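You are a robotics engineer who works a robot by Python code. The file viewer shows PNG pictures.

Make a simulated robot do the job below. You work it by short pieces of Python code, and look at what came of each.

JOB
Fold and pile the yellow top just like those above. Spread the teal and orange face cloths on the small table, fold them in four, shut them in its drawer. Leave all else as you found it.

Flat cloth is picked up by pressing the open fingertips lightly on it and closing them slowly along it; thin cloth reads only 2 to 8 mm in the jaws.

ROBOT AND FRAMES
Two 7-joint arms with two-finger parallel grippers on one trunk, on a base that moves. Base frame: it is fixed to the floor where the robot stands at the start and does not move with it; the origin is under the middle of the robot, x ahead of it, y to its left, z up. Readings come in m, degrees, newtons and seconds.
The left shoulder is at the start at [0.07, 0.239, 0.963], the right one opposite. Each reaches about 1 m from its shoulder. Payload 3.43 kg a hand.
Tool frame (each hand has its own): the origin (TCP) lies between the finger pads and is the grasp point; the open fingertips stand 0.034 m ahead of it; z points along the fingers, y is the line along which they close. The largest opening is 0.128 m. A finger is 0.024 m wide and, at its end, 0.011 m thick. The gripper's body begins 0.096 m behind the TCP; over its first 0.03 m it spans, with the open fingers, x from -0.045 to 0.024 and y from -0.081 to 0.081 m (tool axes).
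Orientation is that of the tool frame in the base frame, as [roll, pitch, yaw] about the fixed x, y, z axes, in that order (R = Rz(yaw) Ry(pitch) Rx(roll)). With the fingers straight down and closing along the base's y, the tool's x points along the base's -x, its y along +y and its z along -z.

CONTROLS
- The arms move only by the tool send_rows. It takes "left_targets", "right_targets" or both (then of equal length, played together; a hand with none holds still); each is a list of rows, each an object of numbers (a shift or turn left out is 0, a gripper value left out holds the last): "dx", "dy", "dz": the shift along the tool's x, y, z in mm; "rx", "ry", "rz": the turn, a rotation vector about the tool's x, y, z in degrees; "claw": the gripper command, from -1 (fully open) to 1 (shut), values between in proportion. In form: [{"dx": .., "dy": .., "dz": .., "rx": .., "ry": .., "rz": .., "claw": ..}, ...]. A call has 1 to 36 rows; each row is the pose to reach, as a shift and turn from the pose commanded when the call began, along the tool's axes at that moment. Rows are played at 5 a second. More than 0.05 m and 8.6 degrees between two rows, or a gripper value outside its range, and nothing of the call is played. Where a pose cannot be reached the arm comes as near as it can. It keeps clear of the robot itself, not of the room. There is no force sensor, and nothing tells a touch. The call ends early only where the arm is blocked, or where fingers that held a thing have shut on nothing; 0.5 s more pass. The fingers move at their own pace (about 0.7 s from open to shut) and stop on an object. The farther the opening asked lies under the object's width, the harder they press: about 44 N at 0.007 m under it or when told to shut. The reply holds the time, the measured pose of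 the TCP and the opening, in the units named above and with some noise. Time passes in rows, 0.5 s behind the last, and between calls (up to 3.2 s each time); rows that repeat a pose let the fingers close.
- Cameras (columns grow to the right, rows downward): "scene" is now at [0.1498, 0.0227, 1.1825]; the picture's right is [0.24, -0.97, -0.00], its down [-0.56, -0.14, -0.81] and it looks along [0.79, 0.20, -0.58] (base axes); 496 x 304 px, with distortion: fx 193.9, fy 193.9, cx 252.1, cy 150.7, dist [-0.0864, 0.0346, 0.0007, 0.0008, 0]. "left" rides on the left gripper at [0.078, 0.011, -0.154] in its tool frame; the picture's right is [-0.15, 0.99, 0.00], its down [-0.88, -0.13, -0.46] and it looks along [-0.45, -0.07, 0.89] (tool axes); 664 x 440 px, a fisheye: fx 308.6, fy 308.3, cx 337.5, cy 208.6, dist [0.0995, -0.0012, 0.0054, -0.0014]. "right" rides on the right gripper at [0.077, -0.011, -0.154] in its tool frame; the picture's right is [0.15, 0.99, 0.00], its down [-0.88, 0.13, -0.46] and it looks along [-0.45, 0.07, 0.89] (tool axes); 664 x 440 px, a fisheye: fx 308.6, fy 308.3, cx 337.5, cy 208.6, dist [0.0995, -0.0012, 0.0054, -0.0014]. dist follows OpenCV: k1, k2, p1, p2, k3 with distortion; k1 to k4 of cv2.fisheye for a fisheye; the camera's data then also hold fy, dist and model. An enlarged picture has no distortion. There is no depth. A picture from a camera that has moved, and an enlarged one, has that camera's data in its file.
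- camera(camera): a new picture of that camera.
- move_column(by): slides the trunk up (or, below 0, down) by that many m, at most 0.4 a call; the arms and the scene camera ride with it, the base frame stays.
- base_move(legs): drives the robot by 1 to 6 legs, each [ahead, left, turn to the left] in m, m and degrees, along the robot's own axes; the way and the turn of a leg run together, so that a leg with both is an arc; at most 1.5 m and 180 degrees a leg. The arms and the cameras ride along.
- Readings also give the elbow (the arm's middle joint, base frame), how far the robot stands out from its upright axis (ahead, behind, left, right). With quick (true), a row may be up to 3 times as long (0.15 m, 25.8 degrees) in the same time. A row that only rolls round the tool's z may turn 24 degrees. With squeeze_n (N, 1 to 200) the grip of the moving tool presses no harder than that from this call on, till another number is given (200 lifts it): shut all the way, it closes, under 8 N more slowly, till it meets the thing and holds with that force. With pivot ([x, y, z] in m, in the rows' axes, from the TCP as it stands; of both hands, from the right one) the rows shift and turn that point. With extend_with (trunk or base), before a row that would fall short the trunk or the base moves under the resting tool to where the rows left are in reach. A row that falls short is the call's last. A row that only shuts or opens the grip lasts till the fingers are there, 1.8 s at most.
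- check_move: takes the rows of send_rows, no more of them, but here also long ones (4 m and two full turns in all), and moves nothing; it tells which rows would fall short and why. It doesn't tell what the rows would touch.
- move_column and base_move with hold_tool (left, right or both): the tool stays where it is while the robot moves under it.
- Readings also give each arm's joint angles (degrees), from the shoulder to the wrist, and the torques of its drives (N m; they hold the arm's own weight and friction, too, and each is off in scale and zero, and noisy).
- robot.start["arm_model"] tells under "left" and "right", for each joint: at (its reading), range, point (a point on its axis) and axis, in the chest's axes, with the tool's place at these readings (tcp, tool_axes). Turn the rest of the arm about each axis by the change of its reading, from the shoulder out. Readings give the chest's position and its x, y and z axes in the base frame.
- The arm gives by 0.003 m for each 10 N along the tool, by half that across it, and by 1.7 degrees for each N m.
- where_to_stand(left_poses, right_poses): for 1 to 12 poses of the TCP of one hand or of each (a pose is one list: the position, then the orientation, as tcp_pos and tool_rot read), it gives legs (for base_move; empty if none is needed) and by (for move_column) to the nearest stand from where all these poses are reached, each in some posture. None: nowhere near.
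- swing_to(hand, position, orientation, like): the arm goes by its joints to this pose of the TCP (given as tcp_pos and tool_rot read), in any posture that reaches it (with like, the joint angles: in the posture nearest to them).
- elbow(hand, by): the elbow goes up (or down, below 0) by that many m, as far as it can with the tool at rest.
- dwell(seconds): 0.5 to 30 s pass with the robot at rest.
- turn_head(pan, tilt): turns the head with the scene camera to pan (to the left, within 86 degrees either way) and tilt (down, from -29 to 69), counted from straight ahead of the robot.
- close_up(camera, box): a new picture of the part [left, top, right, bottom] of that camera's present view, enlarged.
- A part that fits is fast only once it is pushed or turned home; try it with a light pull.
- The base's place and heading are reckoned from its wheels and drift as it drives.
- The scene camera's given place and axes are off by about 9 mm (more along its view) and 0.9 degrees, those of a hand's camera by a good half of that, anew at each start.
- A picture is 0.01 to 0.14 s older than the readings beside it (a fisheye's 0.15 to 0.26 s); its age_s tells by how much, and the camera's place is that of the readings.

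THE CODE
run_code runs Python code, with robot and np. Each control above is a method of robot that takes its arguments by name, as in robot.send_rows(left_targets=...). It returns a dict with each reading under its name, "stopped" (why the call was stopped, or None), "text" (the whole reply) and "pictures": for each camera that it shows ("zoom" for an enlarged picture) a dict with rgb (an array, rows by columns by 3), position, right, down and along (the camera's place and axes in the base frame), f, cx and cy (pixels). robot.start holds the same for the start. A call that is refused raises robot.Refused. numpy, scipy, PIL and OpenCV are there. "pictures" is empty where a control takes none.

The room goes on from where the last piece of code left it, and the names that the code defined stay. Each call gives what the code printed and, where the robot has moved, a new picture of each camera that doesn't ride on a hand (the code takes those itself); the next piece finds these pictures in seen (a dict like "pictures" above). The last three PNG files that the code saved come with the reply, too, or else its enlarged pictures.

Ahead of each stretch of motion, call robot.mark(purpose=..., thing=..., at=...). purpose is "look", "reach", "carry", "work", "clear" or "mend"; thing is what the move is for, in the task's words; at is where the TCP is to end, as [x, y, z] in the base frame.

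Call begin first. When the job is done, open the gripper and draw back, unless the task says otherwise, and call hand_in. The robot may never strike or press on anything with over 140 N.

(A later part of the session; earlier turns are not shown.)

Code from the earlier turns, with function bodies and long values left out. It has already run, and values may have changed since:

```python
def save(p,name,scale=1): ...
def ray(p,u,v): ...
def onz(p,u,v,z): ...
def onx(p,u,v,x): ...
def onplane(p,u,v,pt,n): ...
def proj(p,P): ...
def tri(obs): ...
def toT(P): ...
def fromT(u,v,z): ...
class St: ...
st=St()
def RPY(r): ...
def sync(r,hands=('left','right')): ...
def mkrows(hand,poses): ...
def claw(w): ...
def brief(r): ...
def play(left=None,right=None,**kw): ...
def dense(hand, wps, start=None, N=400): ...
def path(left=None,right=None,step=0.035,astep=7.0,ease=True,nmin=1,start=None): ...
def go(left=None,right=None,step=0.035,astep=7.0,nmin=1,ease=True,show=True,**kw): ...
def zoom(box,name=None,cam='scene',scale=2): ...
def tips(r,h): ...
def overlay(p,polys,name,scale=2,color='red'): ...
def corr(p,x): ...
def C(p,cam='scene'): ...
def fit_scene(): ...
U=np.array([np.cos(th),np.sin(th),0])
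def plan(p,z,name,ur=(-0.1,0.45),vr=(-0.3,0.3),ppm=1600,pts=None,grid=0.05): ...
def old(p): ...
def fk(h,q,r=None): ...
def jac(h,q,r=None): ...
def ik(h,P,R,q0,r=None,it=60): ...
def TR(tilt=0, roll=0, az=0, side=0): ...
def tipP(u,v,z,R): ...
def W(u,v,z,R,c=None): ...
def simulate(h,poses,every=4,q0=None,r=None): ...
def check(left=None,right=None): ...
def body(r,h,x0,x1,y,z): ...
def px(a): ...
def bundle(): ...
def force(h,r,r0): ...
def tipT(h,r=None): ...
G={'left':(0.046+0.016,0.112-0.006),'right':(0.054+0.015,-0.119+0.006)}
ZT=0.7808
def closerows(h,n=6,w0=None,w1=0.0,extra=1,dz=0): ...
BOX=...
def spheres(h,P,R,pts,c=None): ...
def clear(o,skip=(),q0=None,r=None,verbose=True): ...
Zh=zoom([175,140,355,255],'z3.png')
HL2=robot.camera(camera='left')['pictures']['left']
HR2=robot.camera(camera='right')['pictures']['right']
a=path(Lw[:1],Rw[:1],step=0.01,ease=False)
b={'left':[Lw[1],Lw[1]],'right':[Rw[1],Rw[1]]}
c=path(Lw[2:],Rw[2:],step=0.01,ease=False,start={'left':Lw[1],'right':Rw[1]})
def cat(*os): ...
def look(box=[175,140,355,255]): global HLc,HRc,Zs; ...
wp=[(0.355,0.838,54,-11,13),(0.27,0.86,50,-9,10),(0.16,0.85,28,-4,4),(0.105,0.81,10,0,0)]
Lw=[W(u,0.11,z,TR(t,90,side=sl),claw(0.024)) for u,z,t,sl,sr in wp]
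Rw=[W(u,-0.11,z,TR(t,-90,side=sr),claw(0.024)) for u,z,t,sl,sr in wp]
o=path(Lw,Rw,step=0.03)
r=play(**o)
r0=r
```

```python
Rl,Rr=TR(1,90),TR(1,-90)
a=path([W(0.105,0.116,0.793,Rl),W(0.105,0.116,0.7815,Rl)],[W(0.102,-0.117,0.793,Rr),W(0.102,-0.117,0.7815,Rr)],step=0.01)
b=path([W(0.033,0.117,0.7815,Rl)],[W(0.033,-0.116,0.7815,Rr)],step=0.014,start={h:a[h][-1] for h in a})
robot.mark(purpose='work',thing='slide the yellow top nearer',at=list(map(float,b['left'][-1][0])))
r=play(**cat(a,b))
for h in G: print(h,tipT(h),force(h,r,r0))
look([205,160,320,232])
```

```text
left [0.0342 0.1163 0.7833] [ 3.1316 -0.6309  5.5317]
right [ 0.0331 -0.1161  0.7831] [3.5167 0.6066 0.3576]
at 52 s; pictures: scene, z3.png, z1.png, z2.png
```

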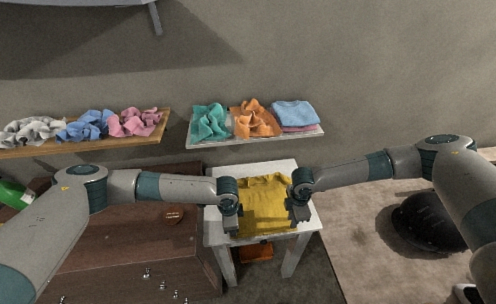

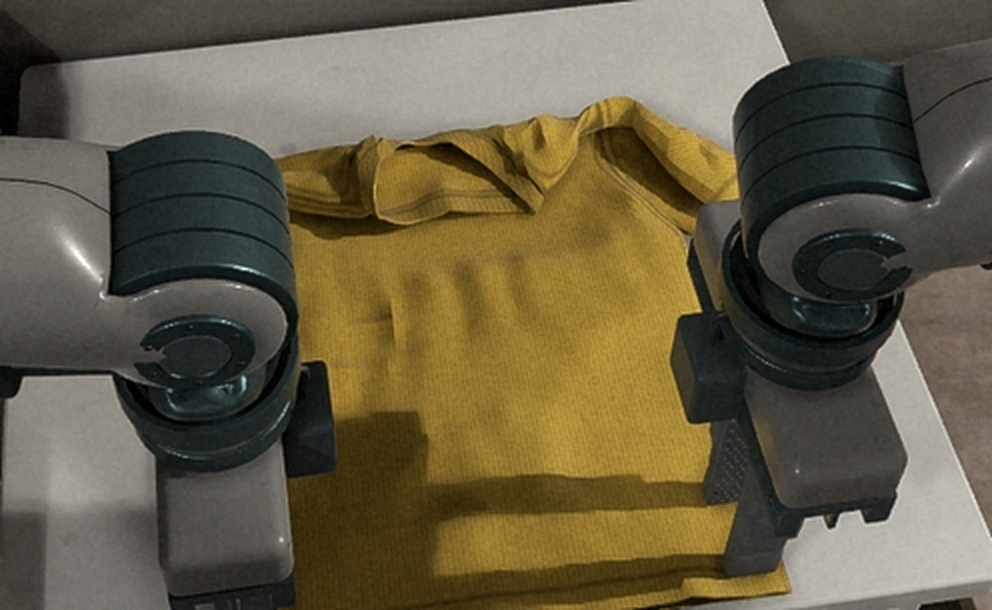

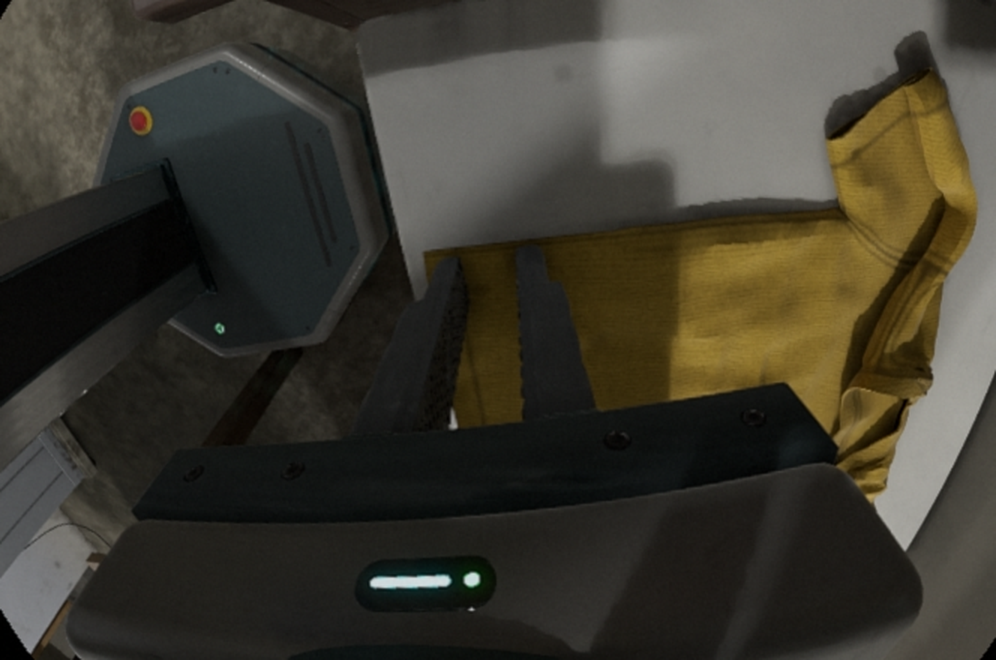

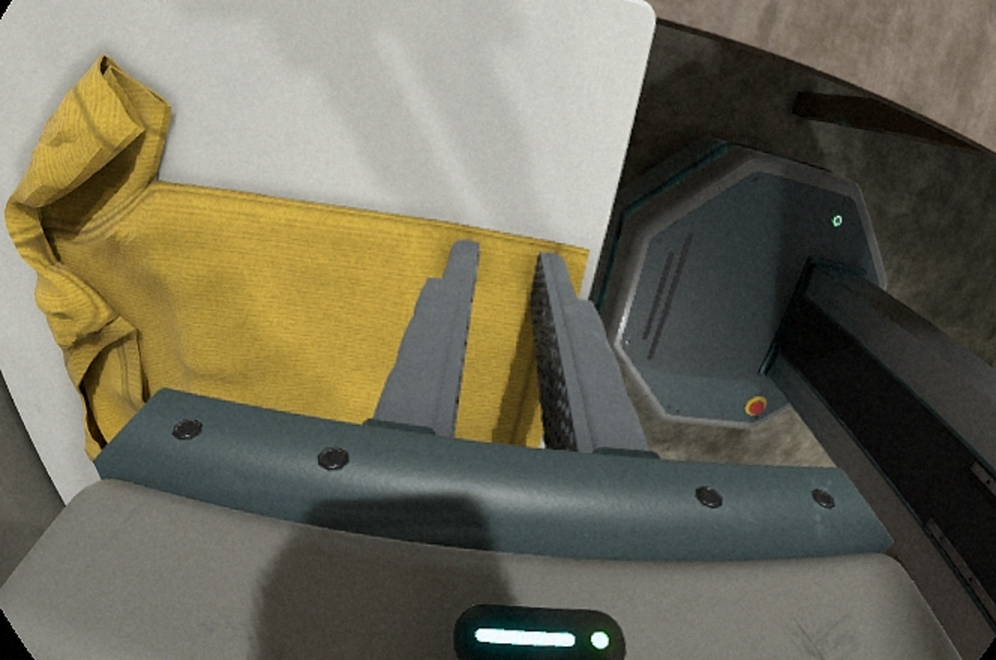

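```python
plan(C(Zs),0.79,'z1.png',ur=(0.1,0.42),vr=(-0.25,0.25),ppm=2200)
plan(C(HRc,'right'),0.79,'z2.png',ur=(0.1,0.42),vr=(-0.25,0.25),ppm=2200)
plan(C(HLc,'left'),0.79,'z3.png',ur=(0.1,0.42),vr=(-0.25,0.25),ppm=2200)
```

```text
at 52 s; pictures: z1.png, z2.png, z3.png
```

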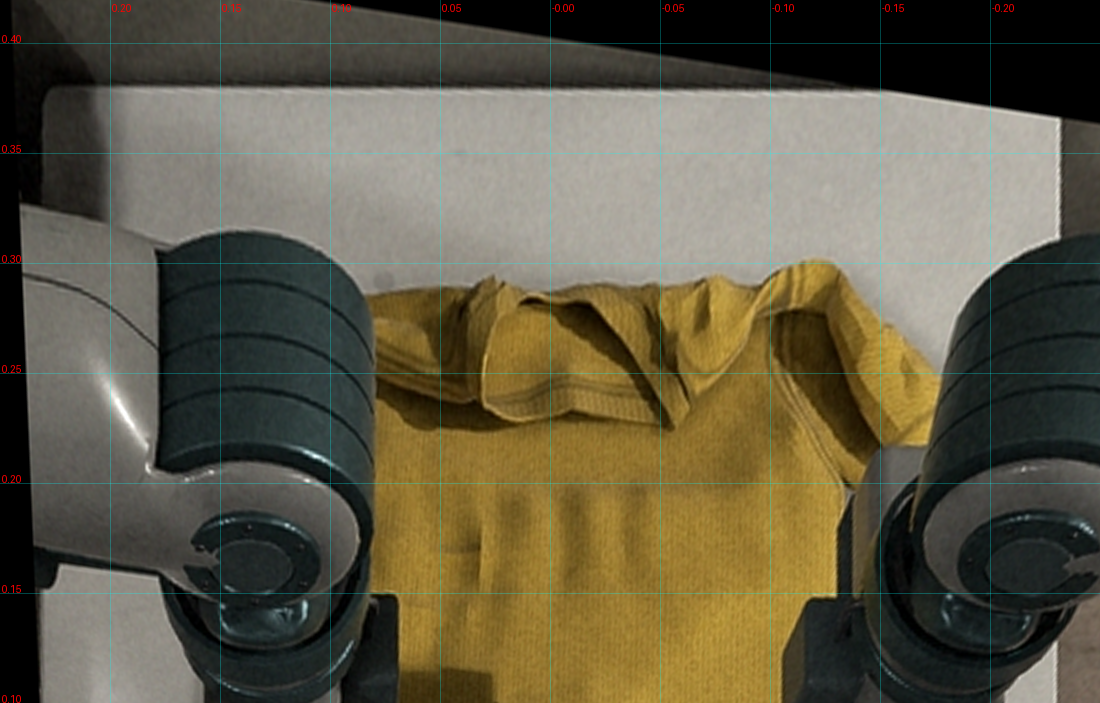

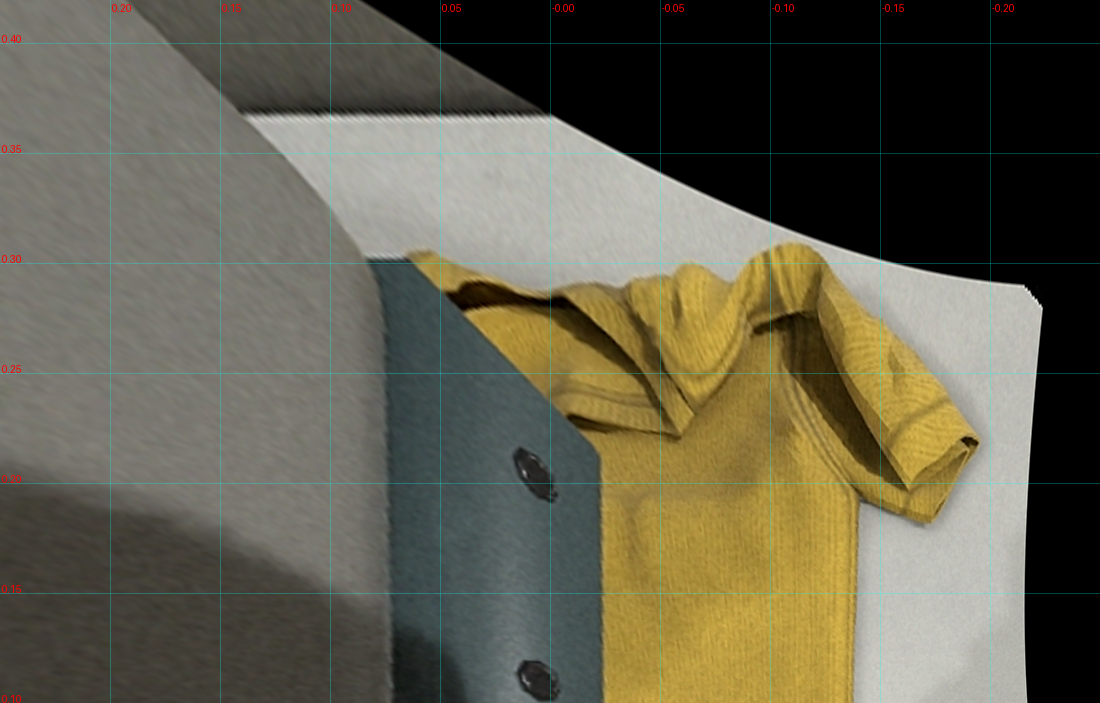

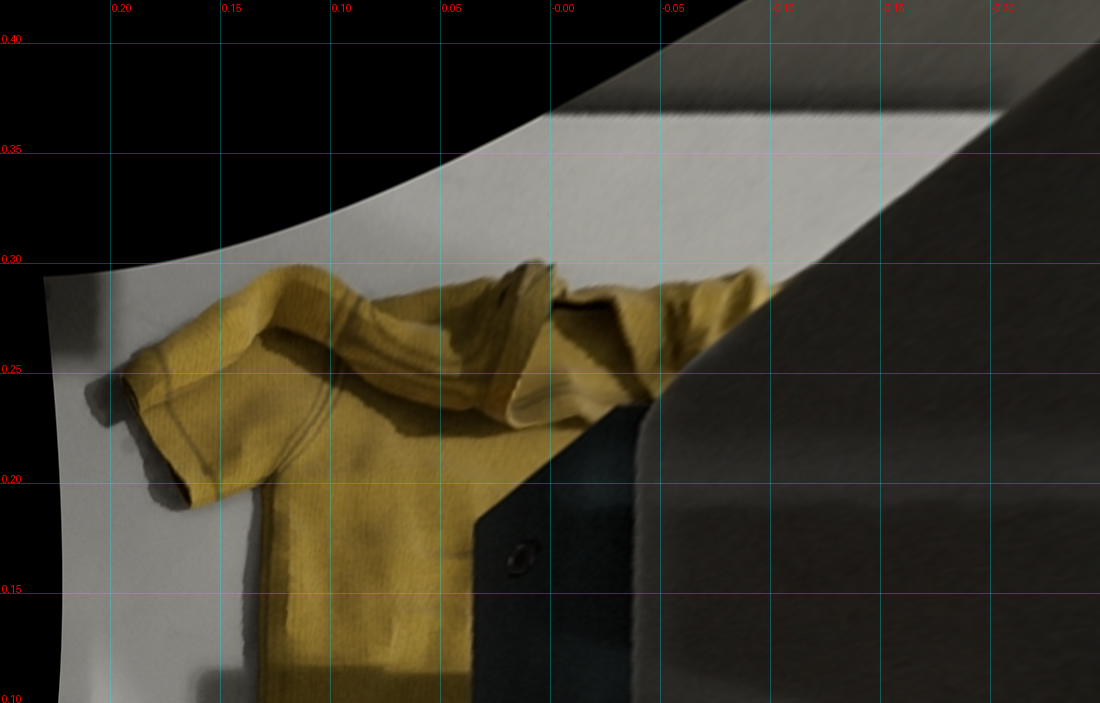

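```python
c3=claw(0.03)
def Lp(u,v,z,t,s=-9,c=c3): return W(u,v,z,TR(t,90,side=s),c)
def Rp(u,v,z,t,s=9,c=c3): return W(u,v,z,TR(t,-90,side=s),c)
a=path([Lp(0.04,0.114,0.80,3,0),Lp(0.13,0.08,0.83,25,-6),Lp(0.215,0.056,0.806,40)],[Rp(0.04,-0.115,0.80,3,0),Rp(0.14,-0.1,0.83,25,6),Rp(0.235,-0.09,0.806,40)],step=0.03)
b=path([Lp(0.27,0.055,0.805,40),Lp(0.30,0.052,0.82,42),Lp(0.33,0.05,0.821,45),Lp(0.365,0.05,0.812,47)],
       [Rp(0.285,-0.088,0.806,40),Rp(0.31,-0.08,0.82,42),Rp(0.335,-0.072,0.821,45),Rp(0.365,-0.065,0.812,47)],step=0.014,start={h:a[h][-1] for h in a})
o=cat(a,b); clear(o); check([o['left'][i] for i in (len(a['left'])-1,-1)],[o['right'][i] for i in (len(a['left'])-1,-1)])
robot.mark(purpose='mend',thing='the turned-over collar of the yellow top',at=list(map(float,b['left'][-1][0])))
r=play(**o); brief(r)
look([205,155,320,227])
```

```text
left joint margins [ 97.  28.  38.  39.  99.  41. 160.] end [  69.    5. -108.   61.   24.  -43.    3.]
right joint margins [ 96.  52.  38.  29. 101.  48. 160.] end [  67.   29. -101.   75.   21.  -36.   -5.]
{('left', 'shelf'): (0.023, 'fore', 21), ('left', 'wall'): (0.039, 'finger', 21), ('left', 'table'): (0.059, 'body', 21), ('right', 'shelf'): (0.025, 'wrist', 18), ('right', 'wall'): (0.039, 'finger', 21), ('right', 'table'): (0.059, 'body', 21), ('right', 'brR'): (0.058, 'body', 21), ('arms',): (0.054, 'body', 'body', 21)}
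every row is in reach
t 57.0 stopped None
 left T[0.341  0.0547 0.8355] rot[132.8   6.1  88.8] w 0.0302 elbowT [0.0012 0.3439 1.1531] q[  69.5    5.  -108.    62.5   24.1  -44.     3.9]
 right T[ 0.3402 -0.0705  0.8349] rot[-132.5    6.   -77.8] w 0.0302 elbowT [-0.0386 -0.3263  1.154 ] q[  66.7   29.7 -101.4   76.7   19.6  -37.1   -3.7]
at 57 s; pictures: scene, z3.png, z1.png, z2.png
```

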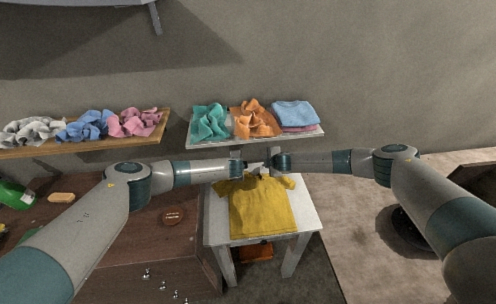

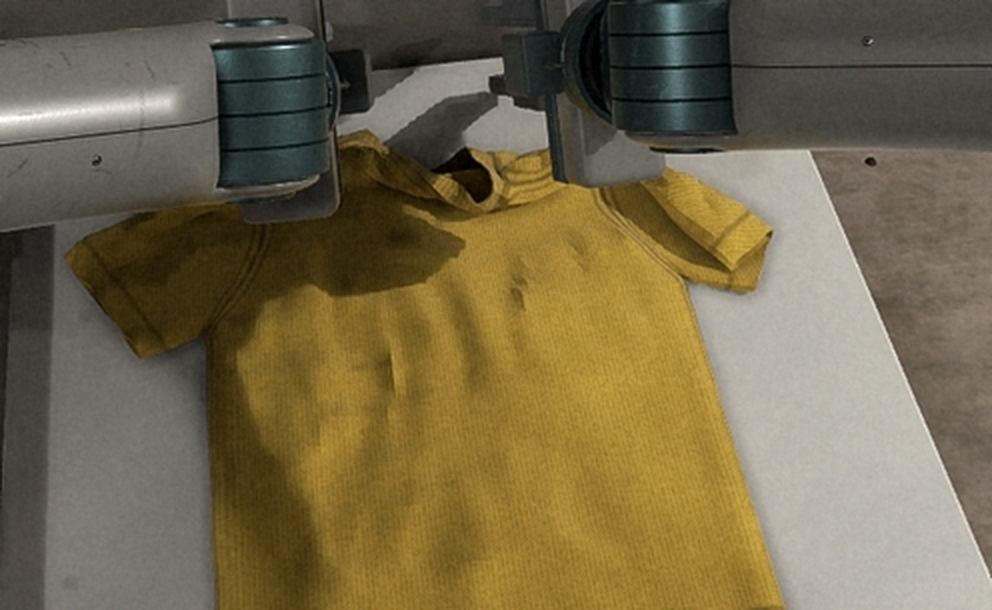

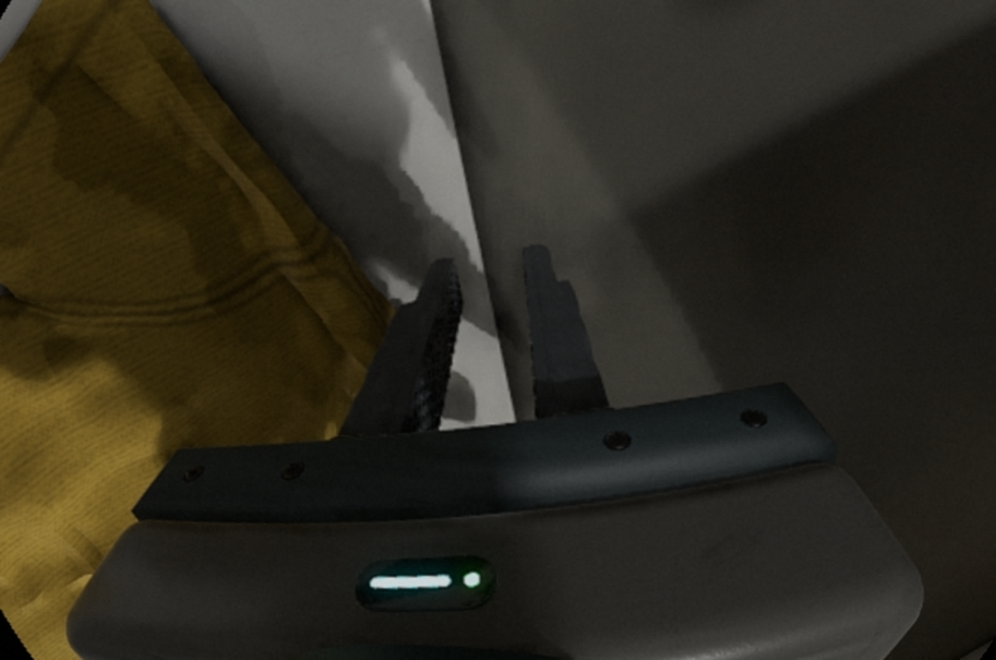

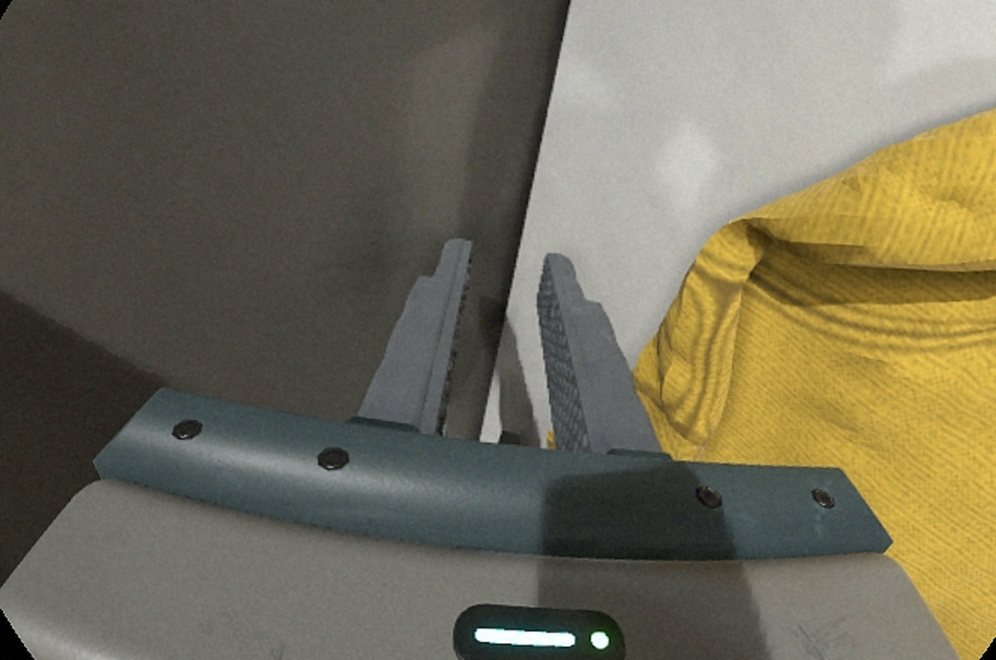

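```python
Zi=zoom([238,162,302,201],'z1.png')
plan(C(Zs),0.79,'z2.png',ur=(0.1,0.42),vr=(-0.25,0.25),ppm=2200)
plan(C(HRc,'right'),0.79,'z3.png',ur=(0.1,0.42),vr=(-0.25,0.25),ppm=2200)
```

```text
at 57 s; pictures: z1.png, z2.png, z3.png
```

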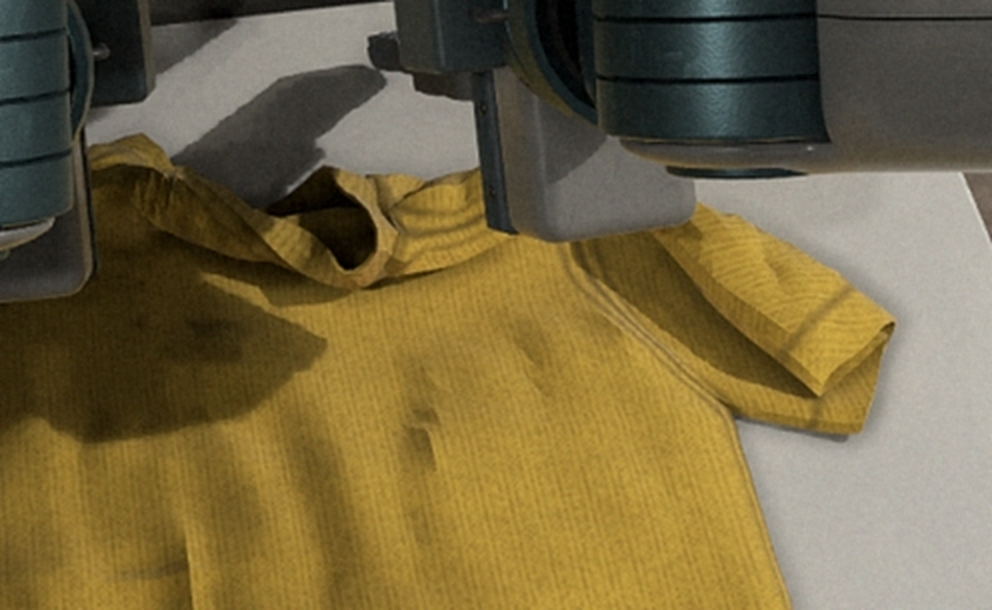

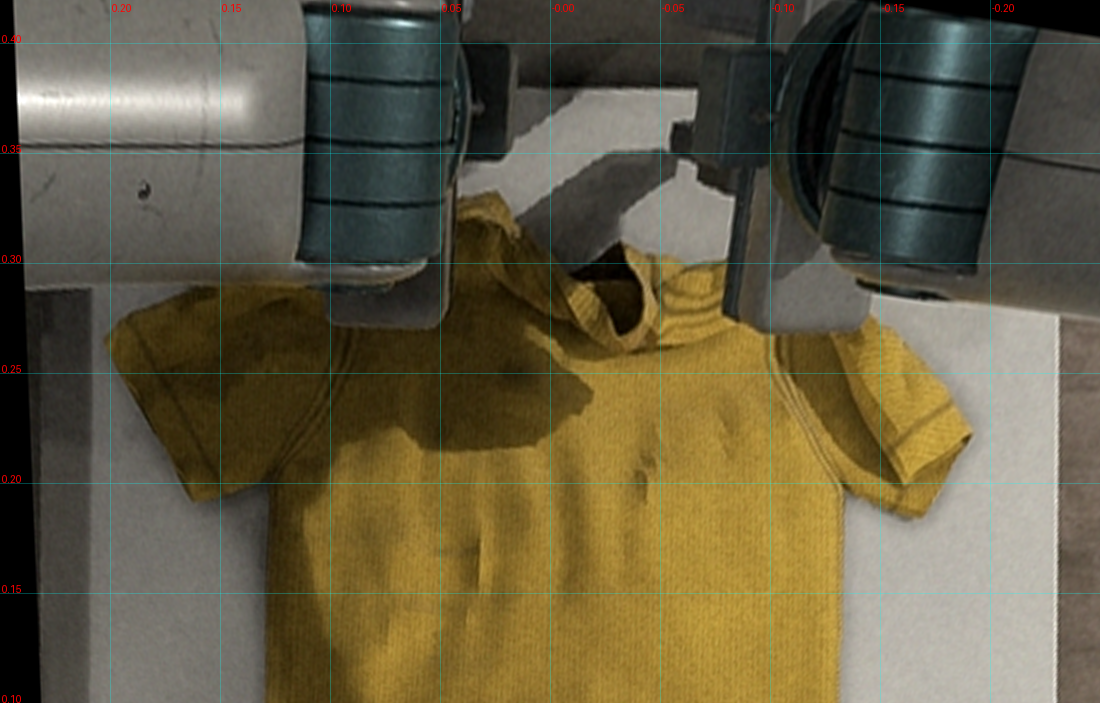

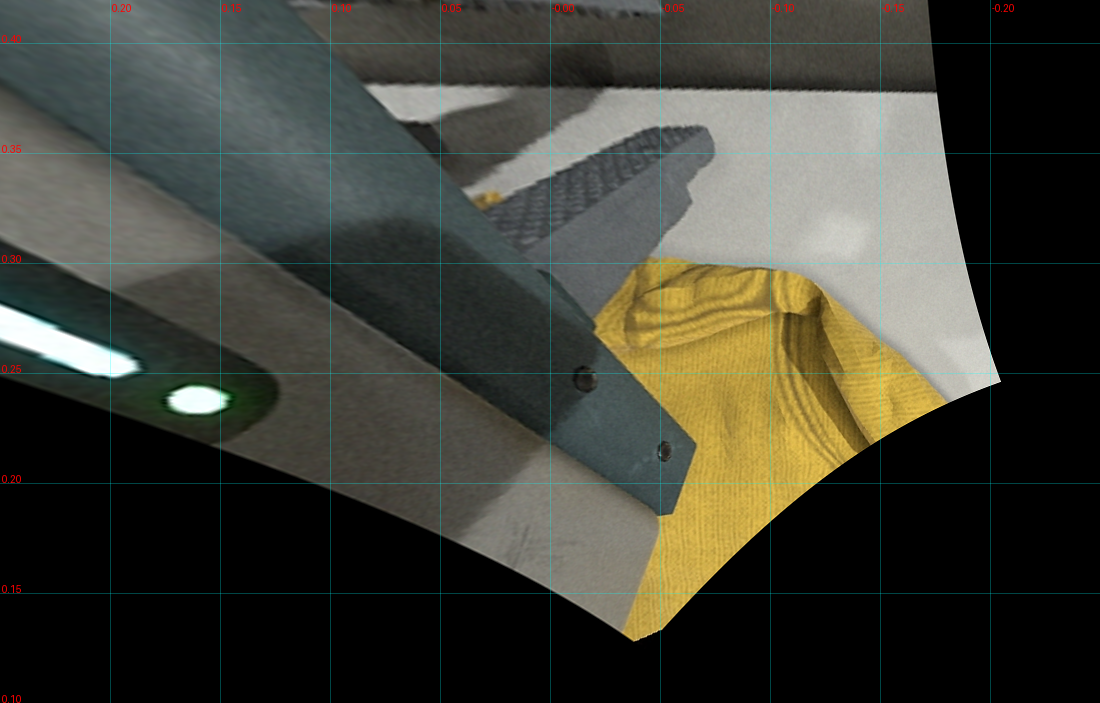

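```python
a=path([Lp(0.34,0.055,0.835,50),Lp(0.22,0.06,0.85,36,-12),Lp(0.115,0.04,0.812,6,-14),Lp(0.10,0.035,0.784,0,-14)],
       [Rp(0.345,-0.066,0.835,50),Rp(0.29,-0.06,0.842,47),Rp(0.245,-0.056,0.822,41),Rp(0.245,-0.054,0.802,40)],step=0.025)
b=path(None,[Rp(0.31,-0.054,0.802,42),Rp(0.372,-0.056,0.8025,47)],step=0.012,start={'right':a['right'][-1]})
b['left']=[a['left'][-1]]*len(b['right'])
o=cat(a,b); clear(o); check([o['left'][i] for i in (len(a['left'])-1,-1)],[o['right'][i] for i in (len(a['left'])-1,-1)])
robot.mark(purpose='mend',thing='the turned-over collar of the yellow top',at=list(map(float,b['right'][-1][0])))
r=play(**o); brief(r)
look([205,155,320,227])
```

```text
left joint margins [ 95.  29.  39.  47.  88.  55. 159.] end [  71.   13. -105.   86.   76.  -56.  -13.]
right joint margins [104.  50.  45.  44. 141.  63. 167.] end [  66.   27. -101.   72.   21.  -35.   -5.]
{('left', 'shelf'): (0.025, 'fore', 0), ('left', 'wall'): (0.048, 'finger', 0), ('right', 'shelf'): (0.028, 'fore', 0), ('right', 'wall'): (0.032, 'finger', 25), ('right', 'table'): (0.05, 'body', 25), ('right', 'brR'): (0.059, 'body', 25), ('arms',): (0.055, 'body', 'body', 13)}
every row is in reach
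t 62.9 stopped None
 left T[0.1006 0.0428 0.8187] rot[-179.9   14.2   95.5] w 0.0300 elbowT [0.0018 0.4031 1.169 ] q[  71.2   13.1 -104.2   86.3   75.1  -57.3  -13.2]
 right T[ 0.3472 -0.0617  0.8263] rot[-132.7    6.2  -78. ] w 0.0302 elbowT [-0.0374 -0.3134  1.144 ] q[ 65.4  27.8 -99.8  73.5  20.5 -36.2  -5.6]
at 63 s; pictures: scene, z3.png, z1.png, z2.png
```

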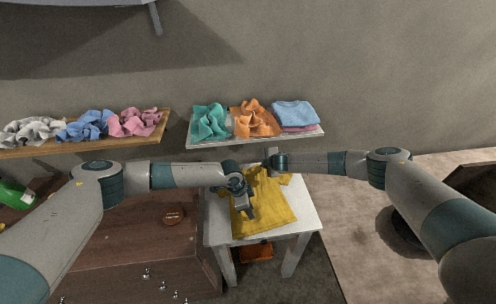

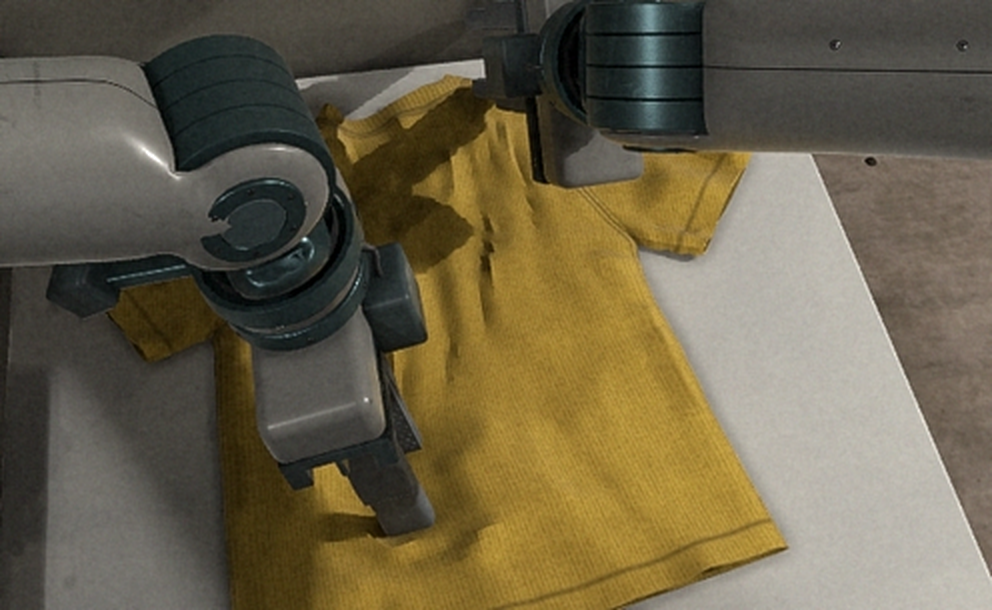

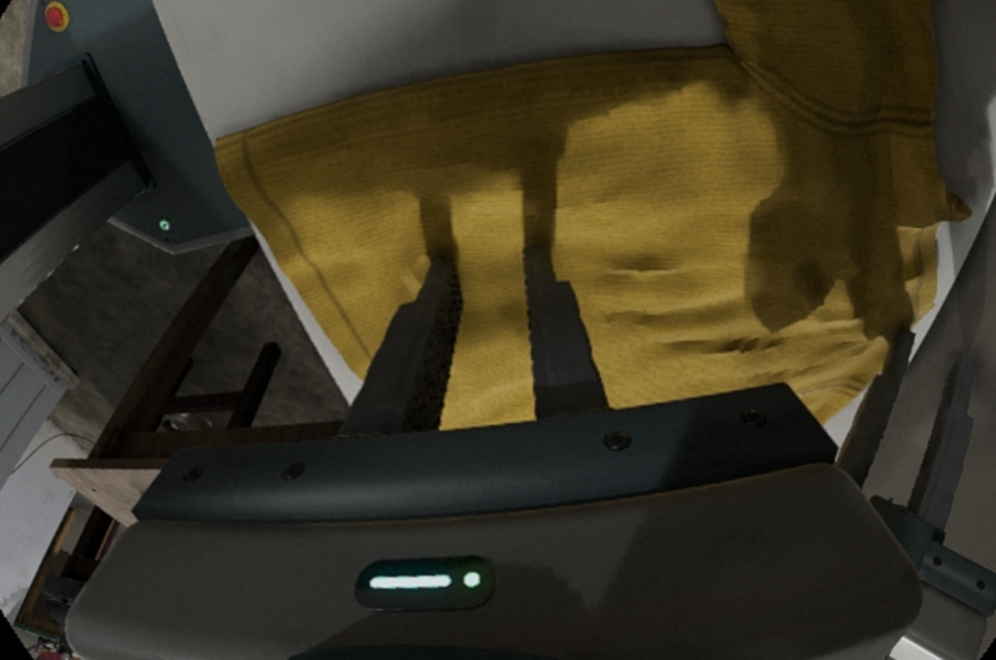

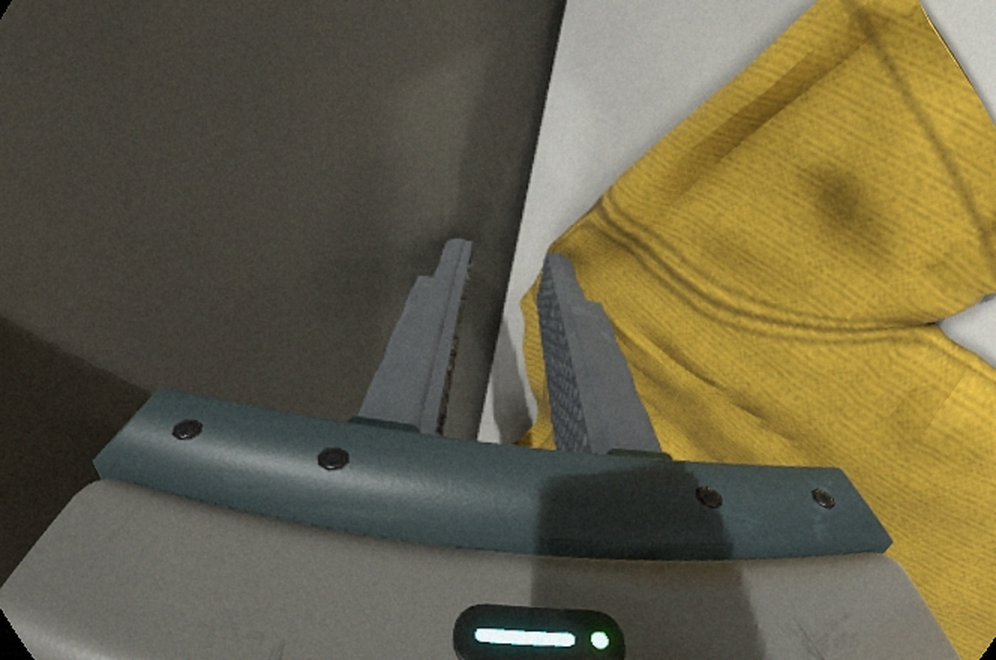

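```python
Zs=zoom([185,152,345,252])
plan(C(Zs),0.785,'z1.png',ur=(-0.05,0.42),vr=(-0.27,0.27),ppm=2000)
plan(C(HLc,'left'),0.785,'z2.png',ur=(-0.05,0.42),vr=(-0.27,0.27),ppm=2000)
```

```text
at 63 s; pictures: z1.png, z2.png
```

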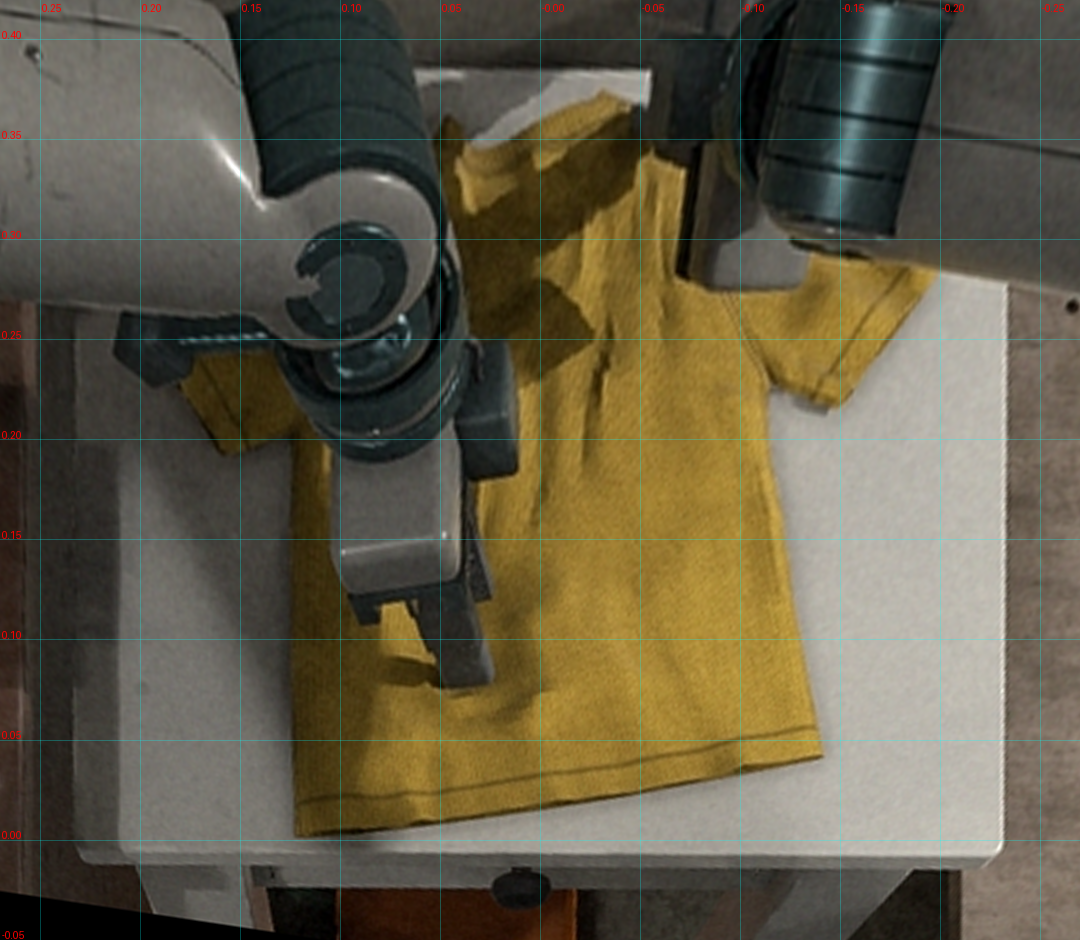

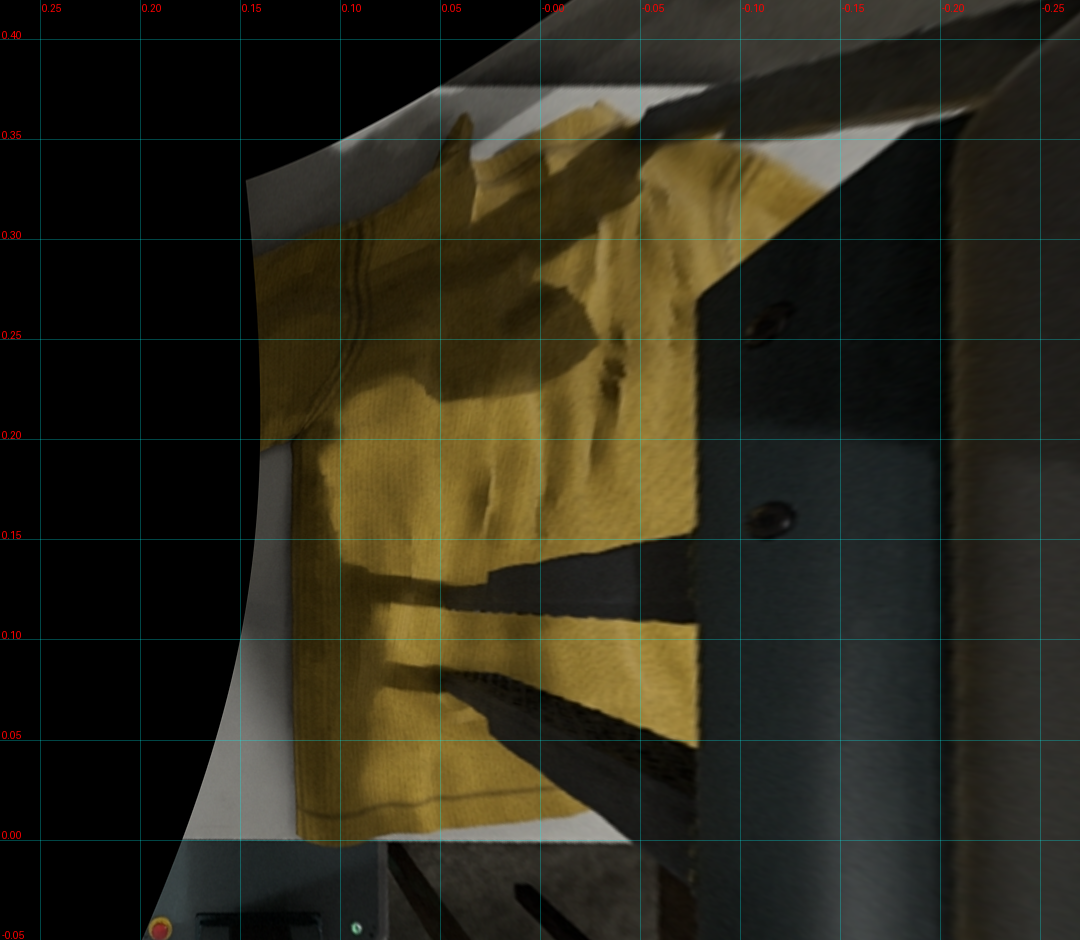

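```python
c34=claw(0.034)
Rs=TR(33,0,az=0,side=4)
Rw=[Rp(0.35,-0.07,0.835,48),W(0.30,-0.13,0.85,TR(42,-45,side=7),c34),W(0.266,-0.176,0.812,Rs,c34)]
o=path(None,Rw,step=0.03,astep=7.5); clear(o); check(None,Rw)
robot.mark(purpose='reach',thing='the right sleeve of the yellow top',at=list(map(float,tipP(0.266,-0.176,0.786,Rs))))
r=play(**o); brief(r); r0=r
look([185,152,345,252]); plan(C(HRc,'right'),0.785,'z1.png',ur=(0.1,0.42),vr=(-0.27,0.1),ppm=2400)
```

```text
right joint margins [104.  53.  47.  50. 127.  59. 117.] end [ 50.  43. -72.  92.  37. -56.  55.]
{('right', 'shelf'): (0.017, 'wrist', 3), ('right', 'wall'): (0.041, 'finger', 0)}
every row is in reach
t 66.6 stopped None
 left T[0.1004 0.0427 0.8187] rot[-179.9   14.1   95.5] w 0.0300 elbowT [0.0018 0.4031 1.169 ] q[  71.2   13.1 -104.2   86.3   75.2  -57.3  -13.3]
 right T[ 0.2469 -0.1792  0.8409] rot[ 175.9   33.  -174.7] w 0.0330 elbowT [-0.1307 -0.417   1.111 ] q[ 50.5  43.9 -72.2  92.9  36.5 -56.6  55.7]
at 67 s; pictures: scene, z3.png, z2.png, z1.png
```

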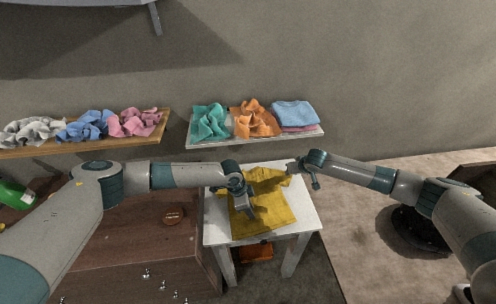

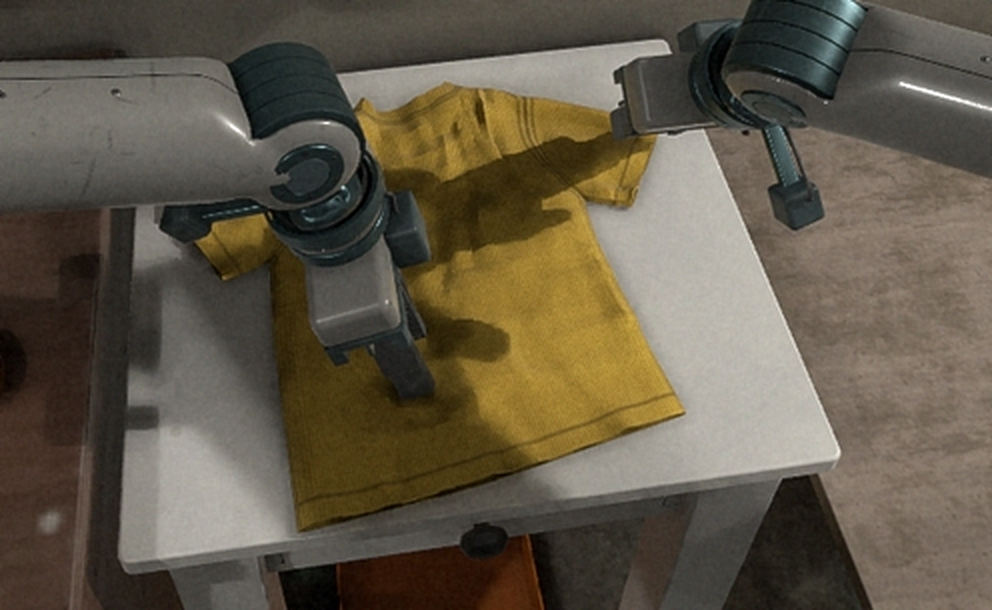

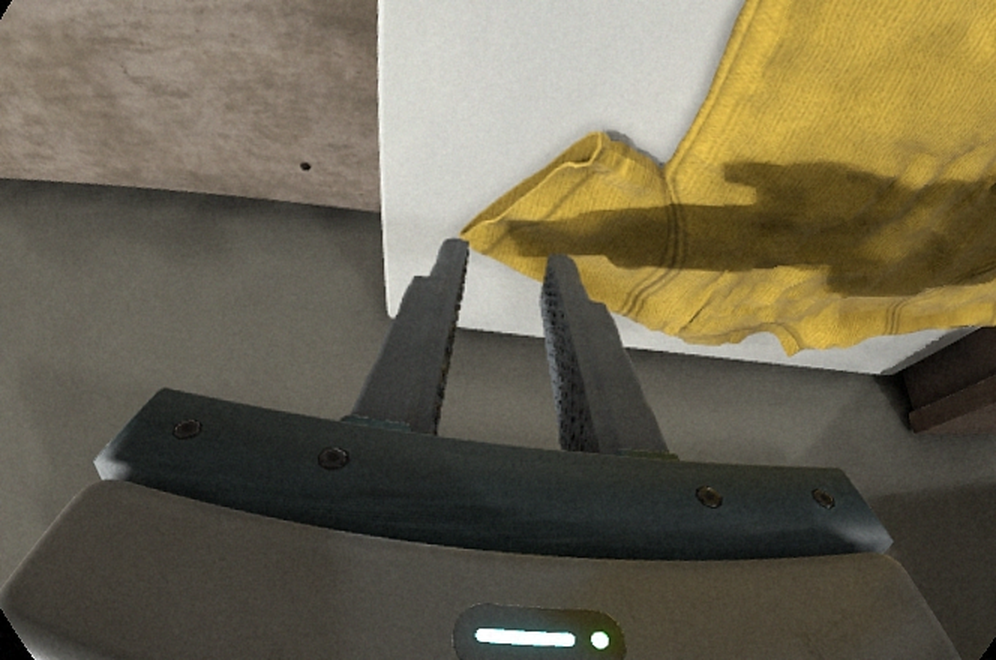

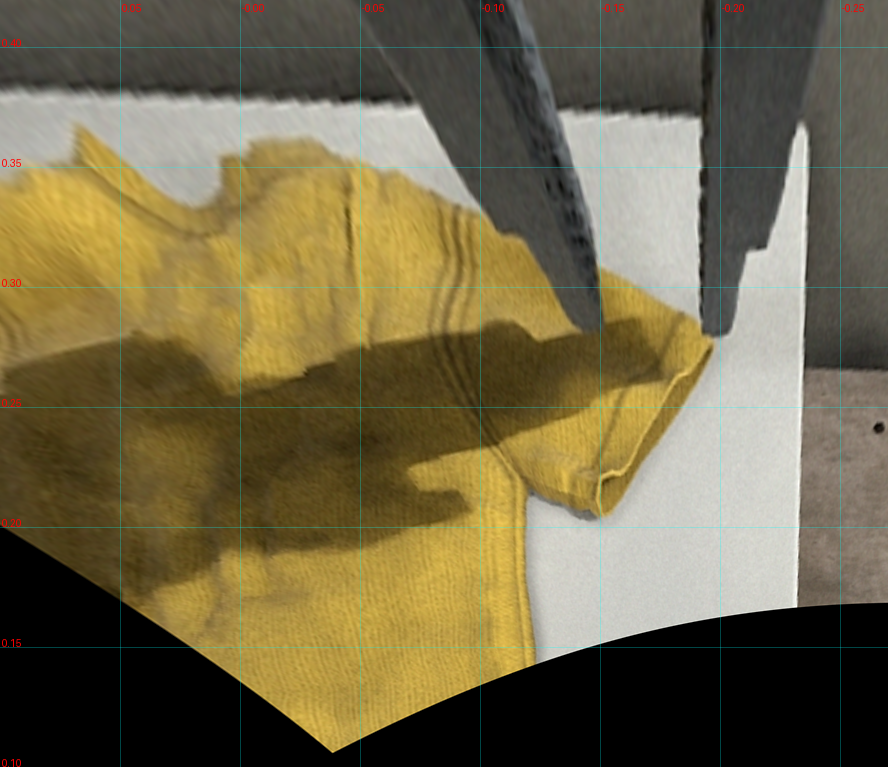

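```python
c38=claw(0.038)
a=path(None,[W(0.271,-0.178,0.797,Rs,c38),W(0.271,-0.178,0.7865,Rs,c38)],step=0.01)
r=play(**a); print(tipT('right'),force('right',r,r0))
r=play(right=closerows('right',5,dz=-0.001)); brief(r)
look([185,152,345,252]); zoom([230,110,450,256],'z1.png','right',1)
```

```text
[ 0.2705 -0.1788  0.7885] [-2.3382 -0.1939  4.5864]
t 75.2 stopped None
 left T[0.1003 0.0427 0.8187] rot[-179.9   14.1   95.5] w 0.0300 elbowT [0.0008 0.4032 1.169 ] q[  71.2   13.  -104.2   86.2   75.2  -57.3  -13.3]
 right T[ 0.2524 -0.1804  0.8169] rot[ 175.7   33.3 -174.7] w 0.0028 elbowT [-0.1309 -0.4079  1.099 ] q[ 48.9  42.4 -72.1  88.9  35.5 -53.4  54.6]
at 75 s; pictures: scene, z3.png, z2.png, z1.png
```

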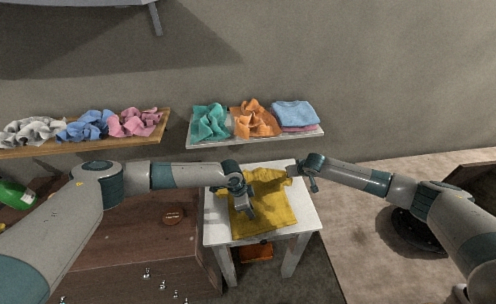

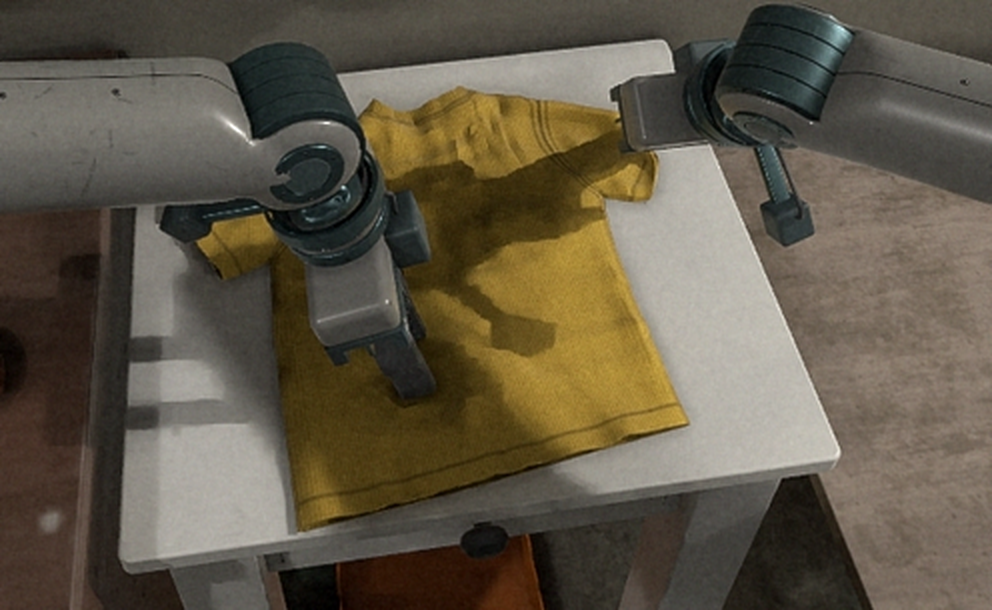

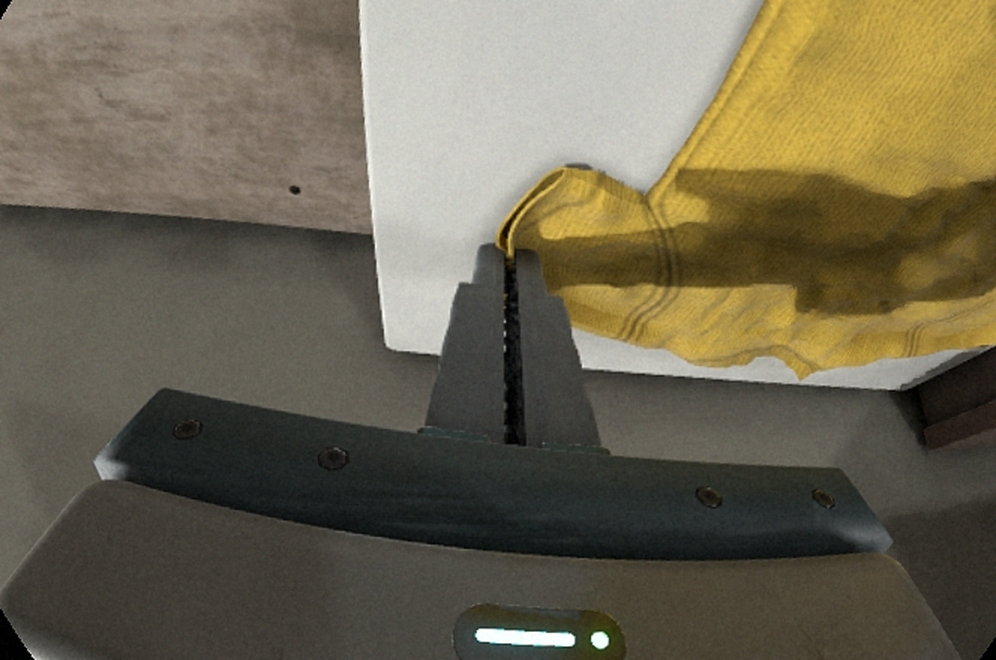

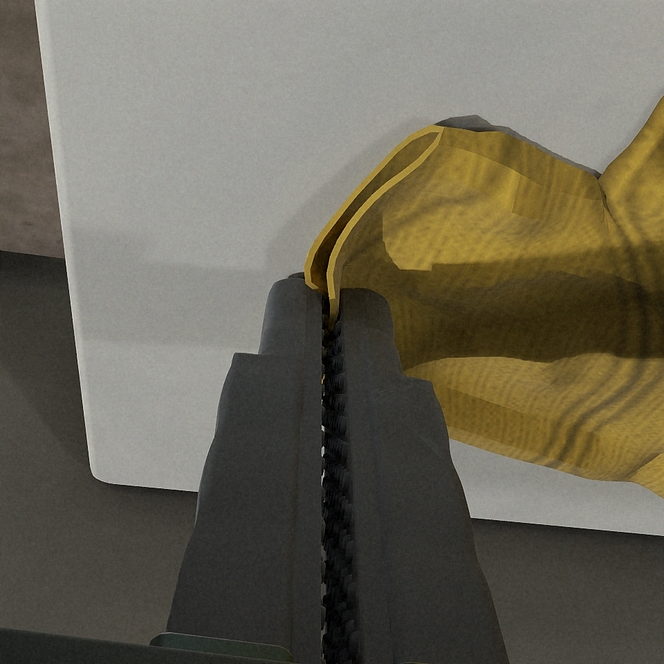

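```python
a=path(None,[W(0.255,-0.186,0.795,Rs,1)],step=0.008); a['left']=[st.cmd['left']+(c3,)]*len(a['right'])
Rh=TR(22,0,side=4)
Lw=[Lp(0.098,0.033,0.805,2,-13),W(0.065,-0.05,0.835,TR(14,45,side=-5),c34),W(0.045,-0.128,0.812,Rh,c34)]
b=path(Lw,None,step=0.03,astep=7.5); b['right']=[a['right'][-1]]*len(b['left'])
o=cat(a,b); clear(o); check(Lw,[a['right'][-1]]*3)
# the fold to come
f=path([W(0.045,-0.107,0.786,Rh,1),W(0.045,-0.08,0.815,Rh,1),W(0.045,-0.045,0.80,TR(22,0,side=-10),1)],[a['right'][-1],W(0.255,-0.09,0.85,TR(34,0),1),W(0.255,0.02,0.80,TR(33,0,side=-10),1)],start={'left':b['left'][-1],'right':a['right'][-1]})
clear(cat(o,f))
```

```text
right joint margins [114.  65.  75.  52. 128.  61. 117.] end [ 48.  44. -72.  92.  36. -54.  55.]
left joint margins [97.  7. 43. 49. 89. 24. 74.] end [ 60. -16. -99.  77.  41. -91.  98.]
{('right', 'shelf'): (0.039, 'wrist', 0), ('left', 'shelf'): (0.04, 'wrist', 4), ('arms',): (0.035, 'body', 'fore', 19)}
every row is in reach
right joint margins [114.  39.  69.  46. 128.  32. 100.] end [ 53.  16. -78.  83.  20. -83.  72.]
left joint margins [97.  7. 43. 44. 89. 22. 71.] end [ 59.   4. -98. 100.  34. -80. 100.]
{('right', 'shelf'): (0.029, 'wrist', 26), ('left', 'shelf'): (0.04, 'wrist', 4), ('arms',): (-0.005, 'wrist', 'fore', 29)}
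at 75 s; pictures: scene
```

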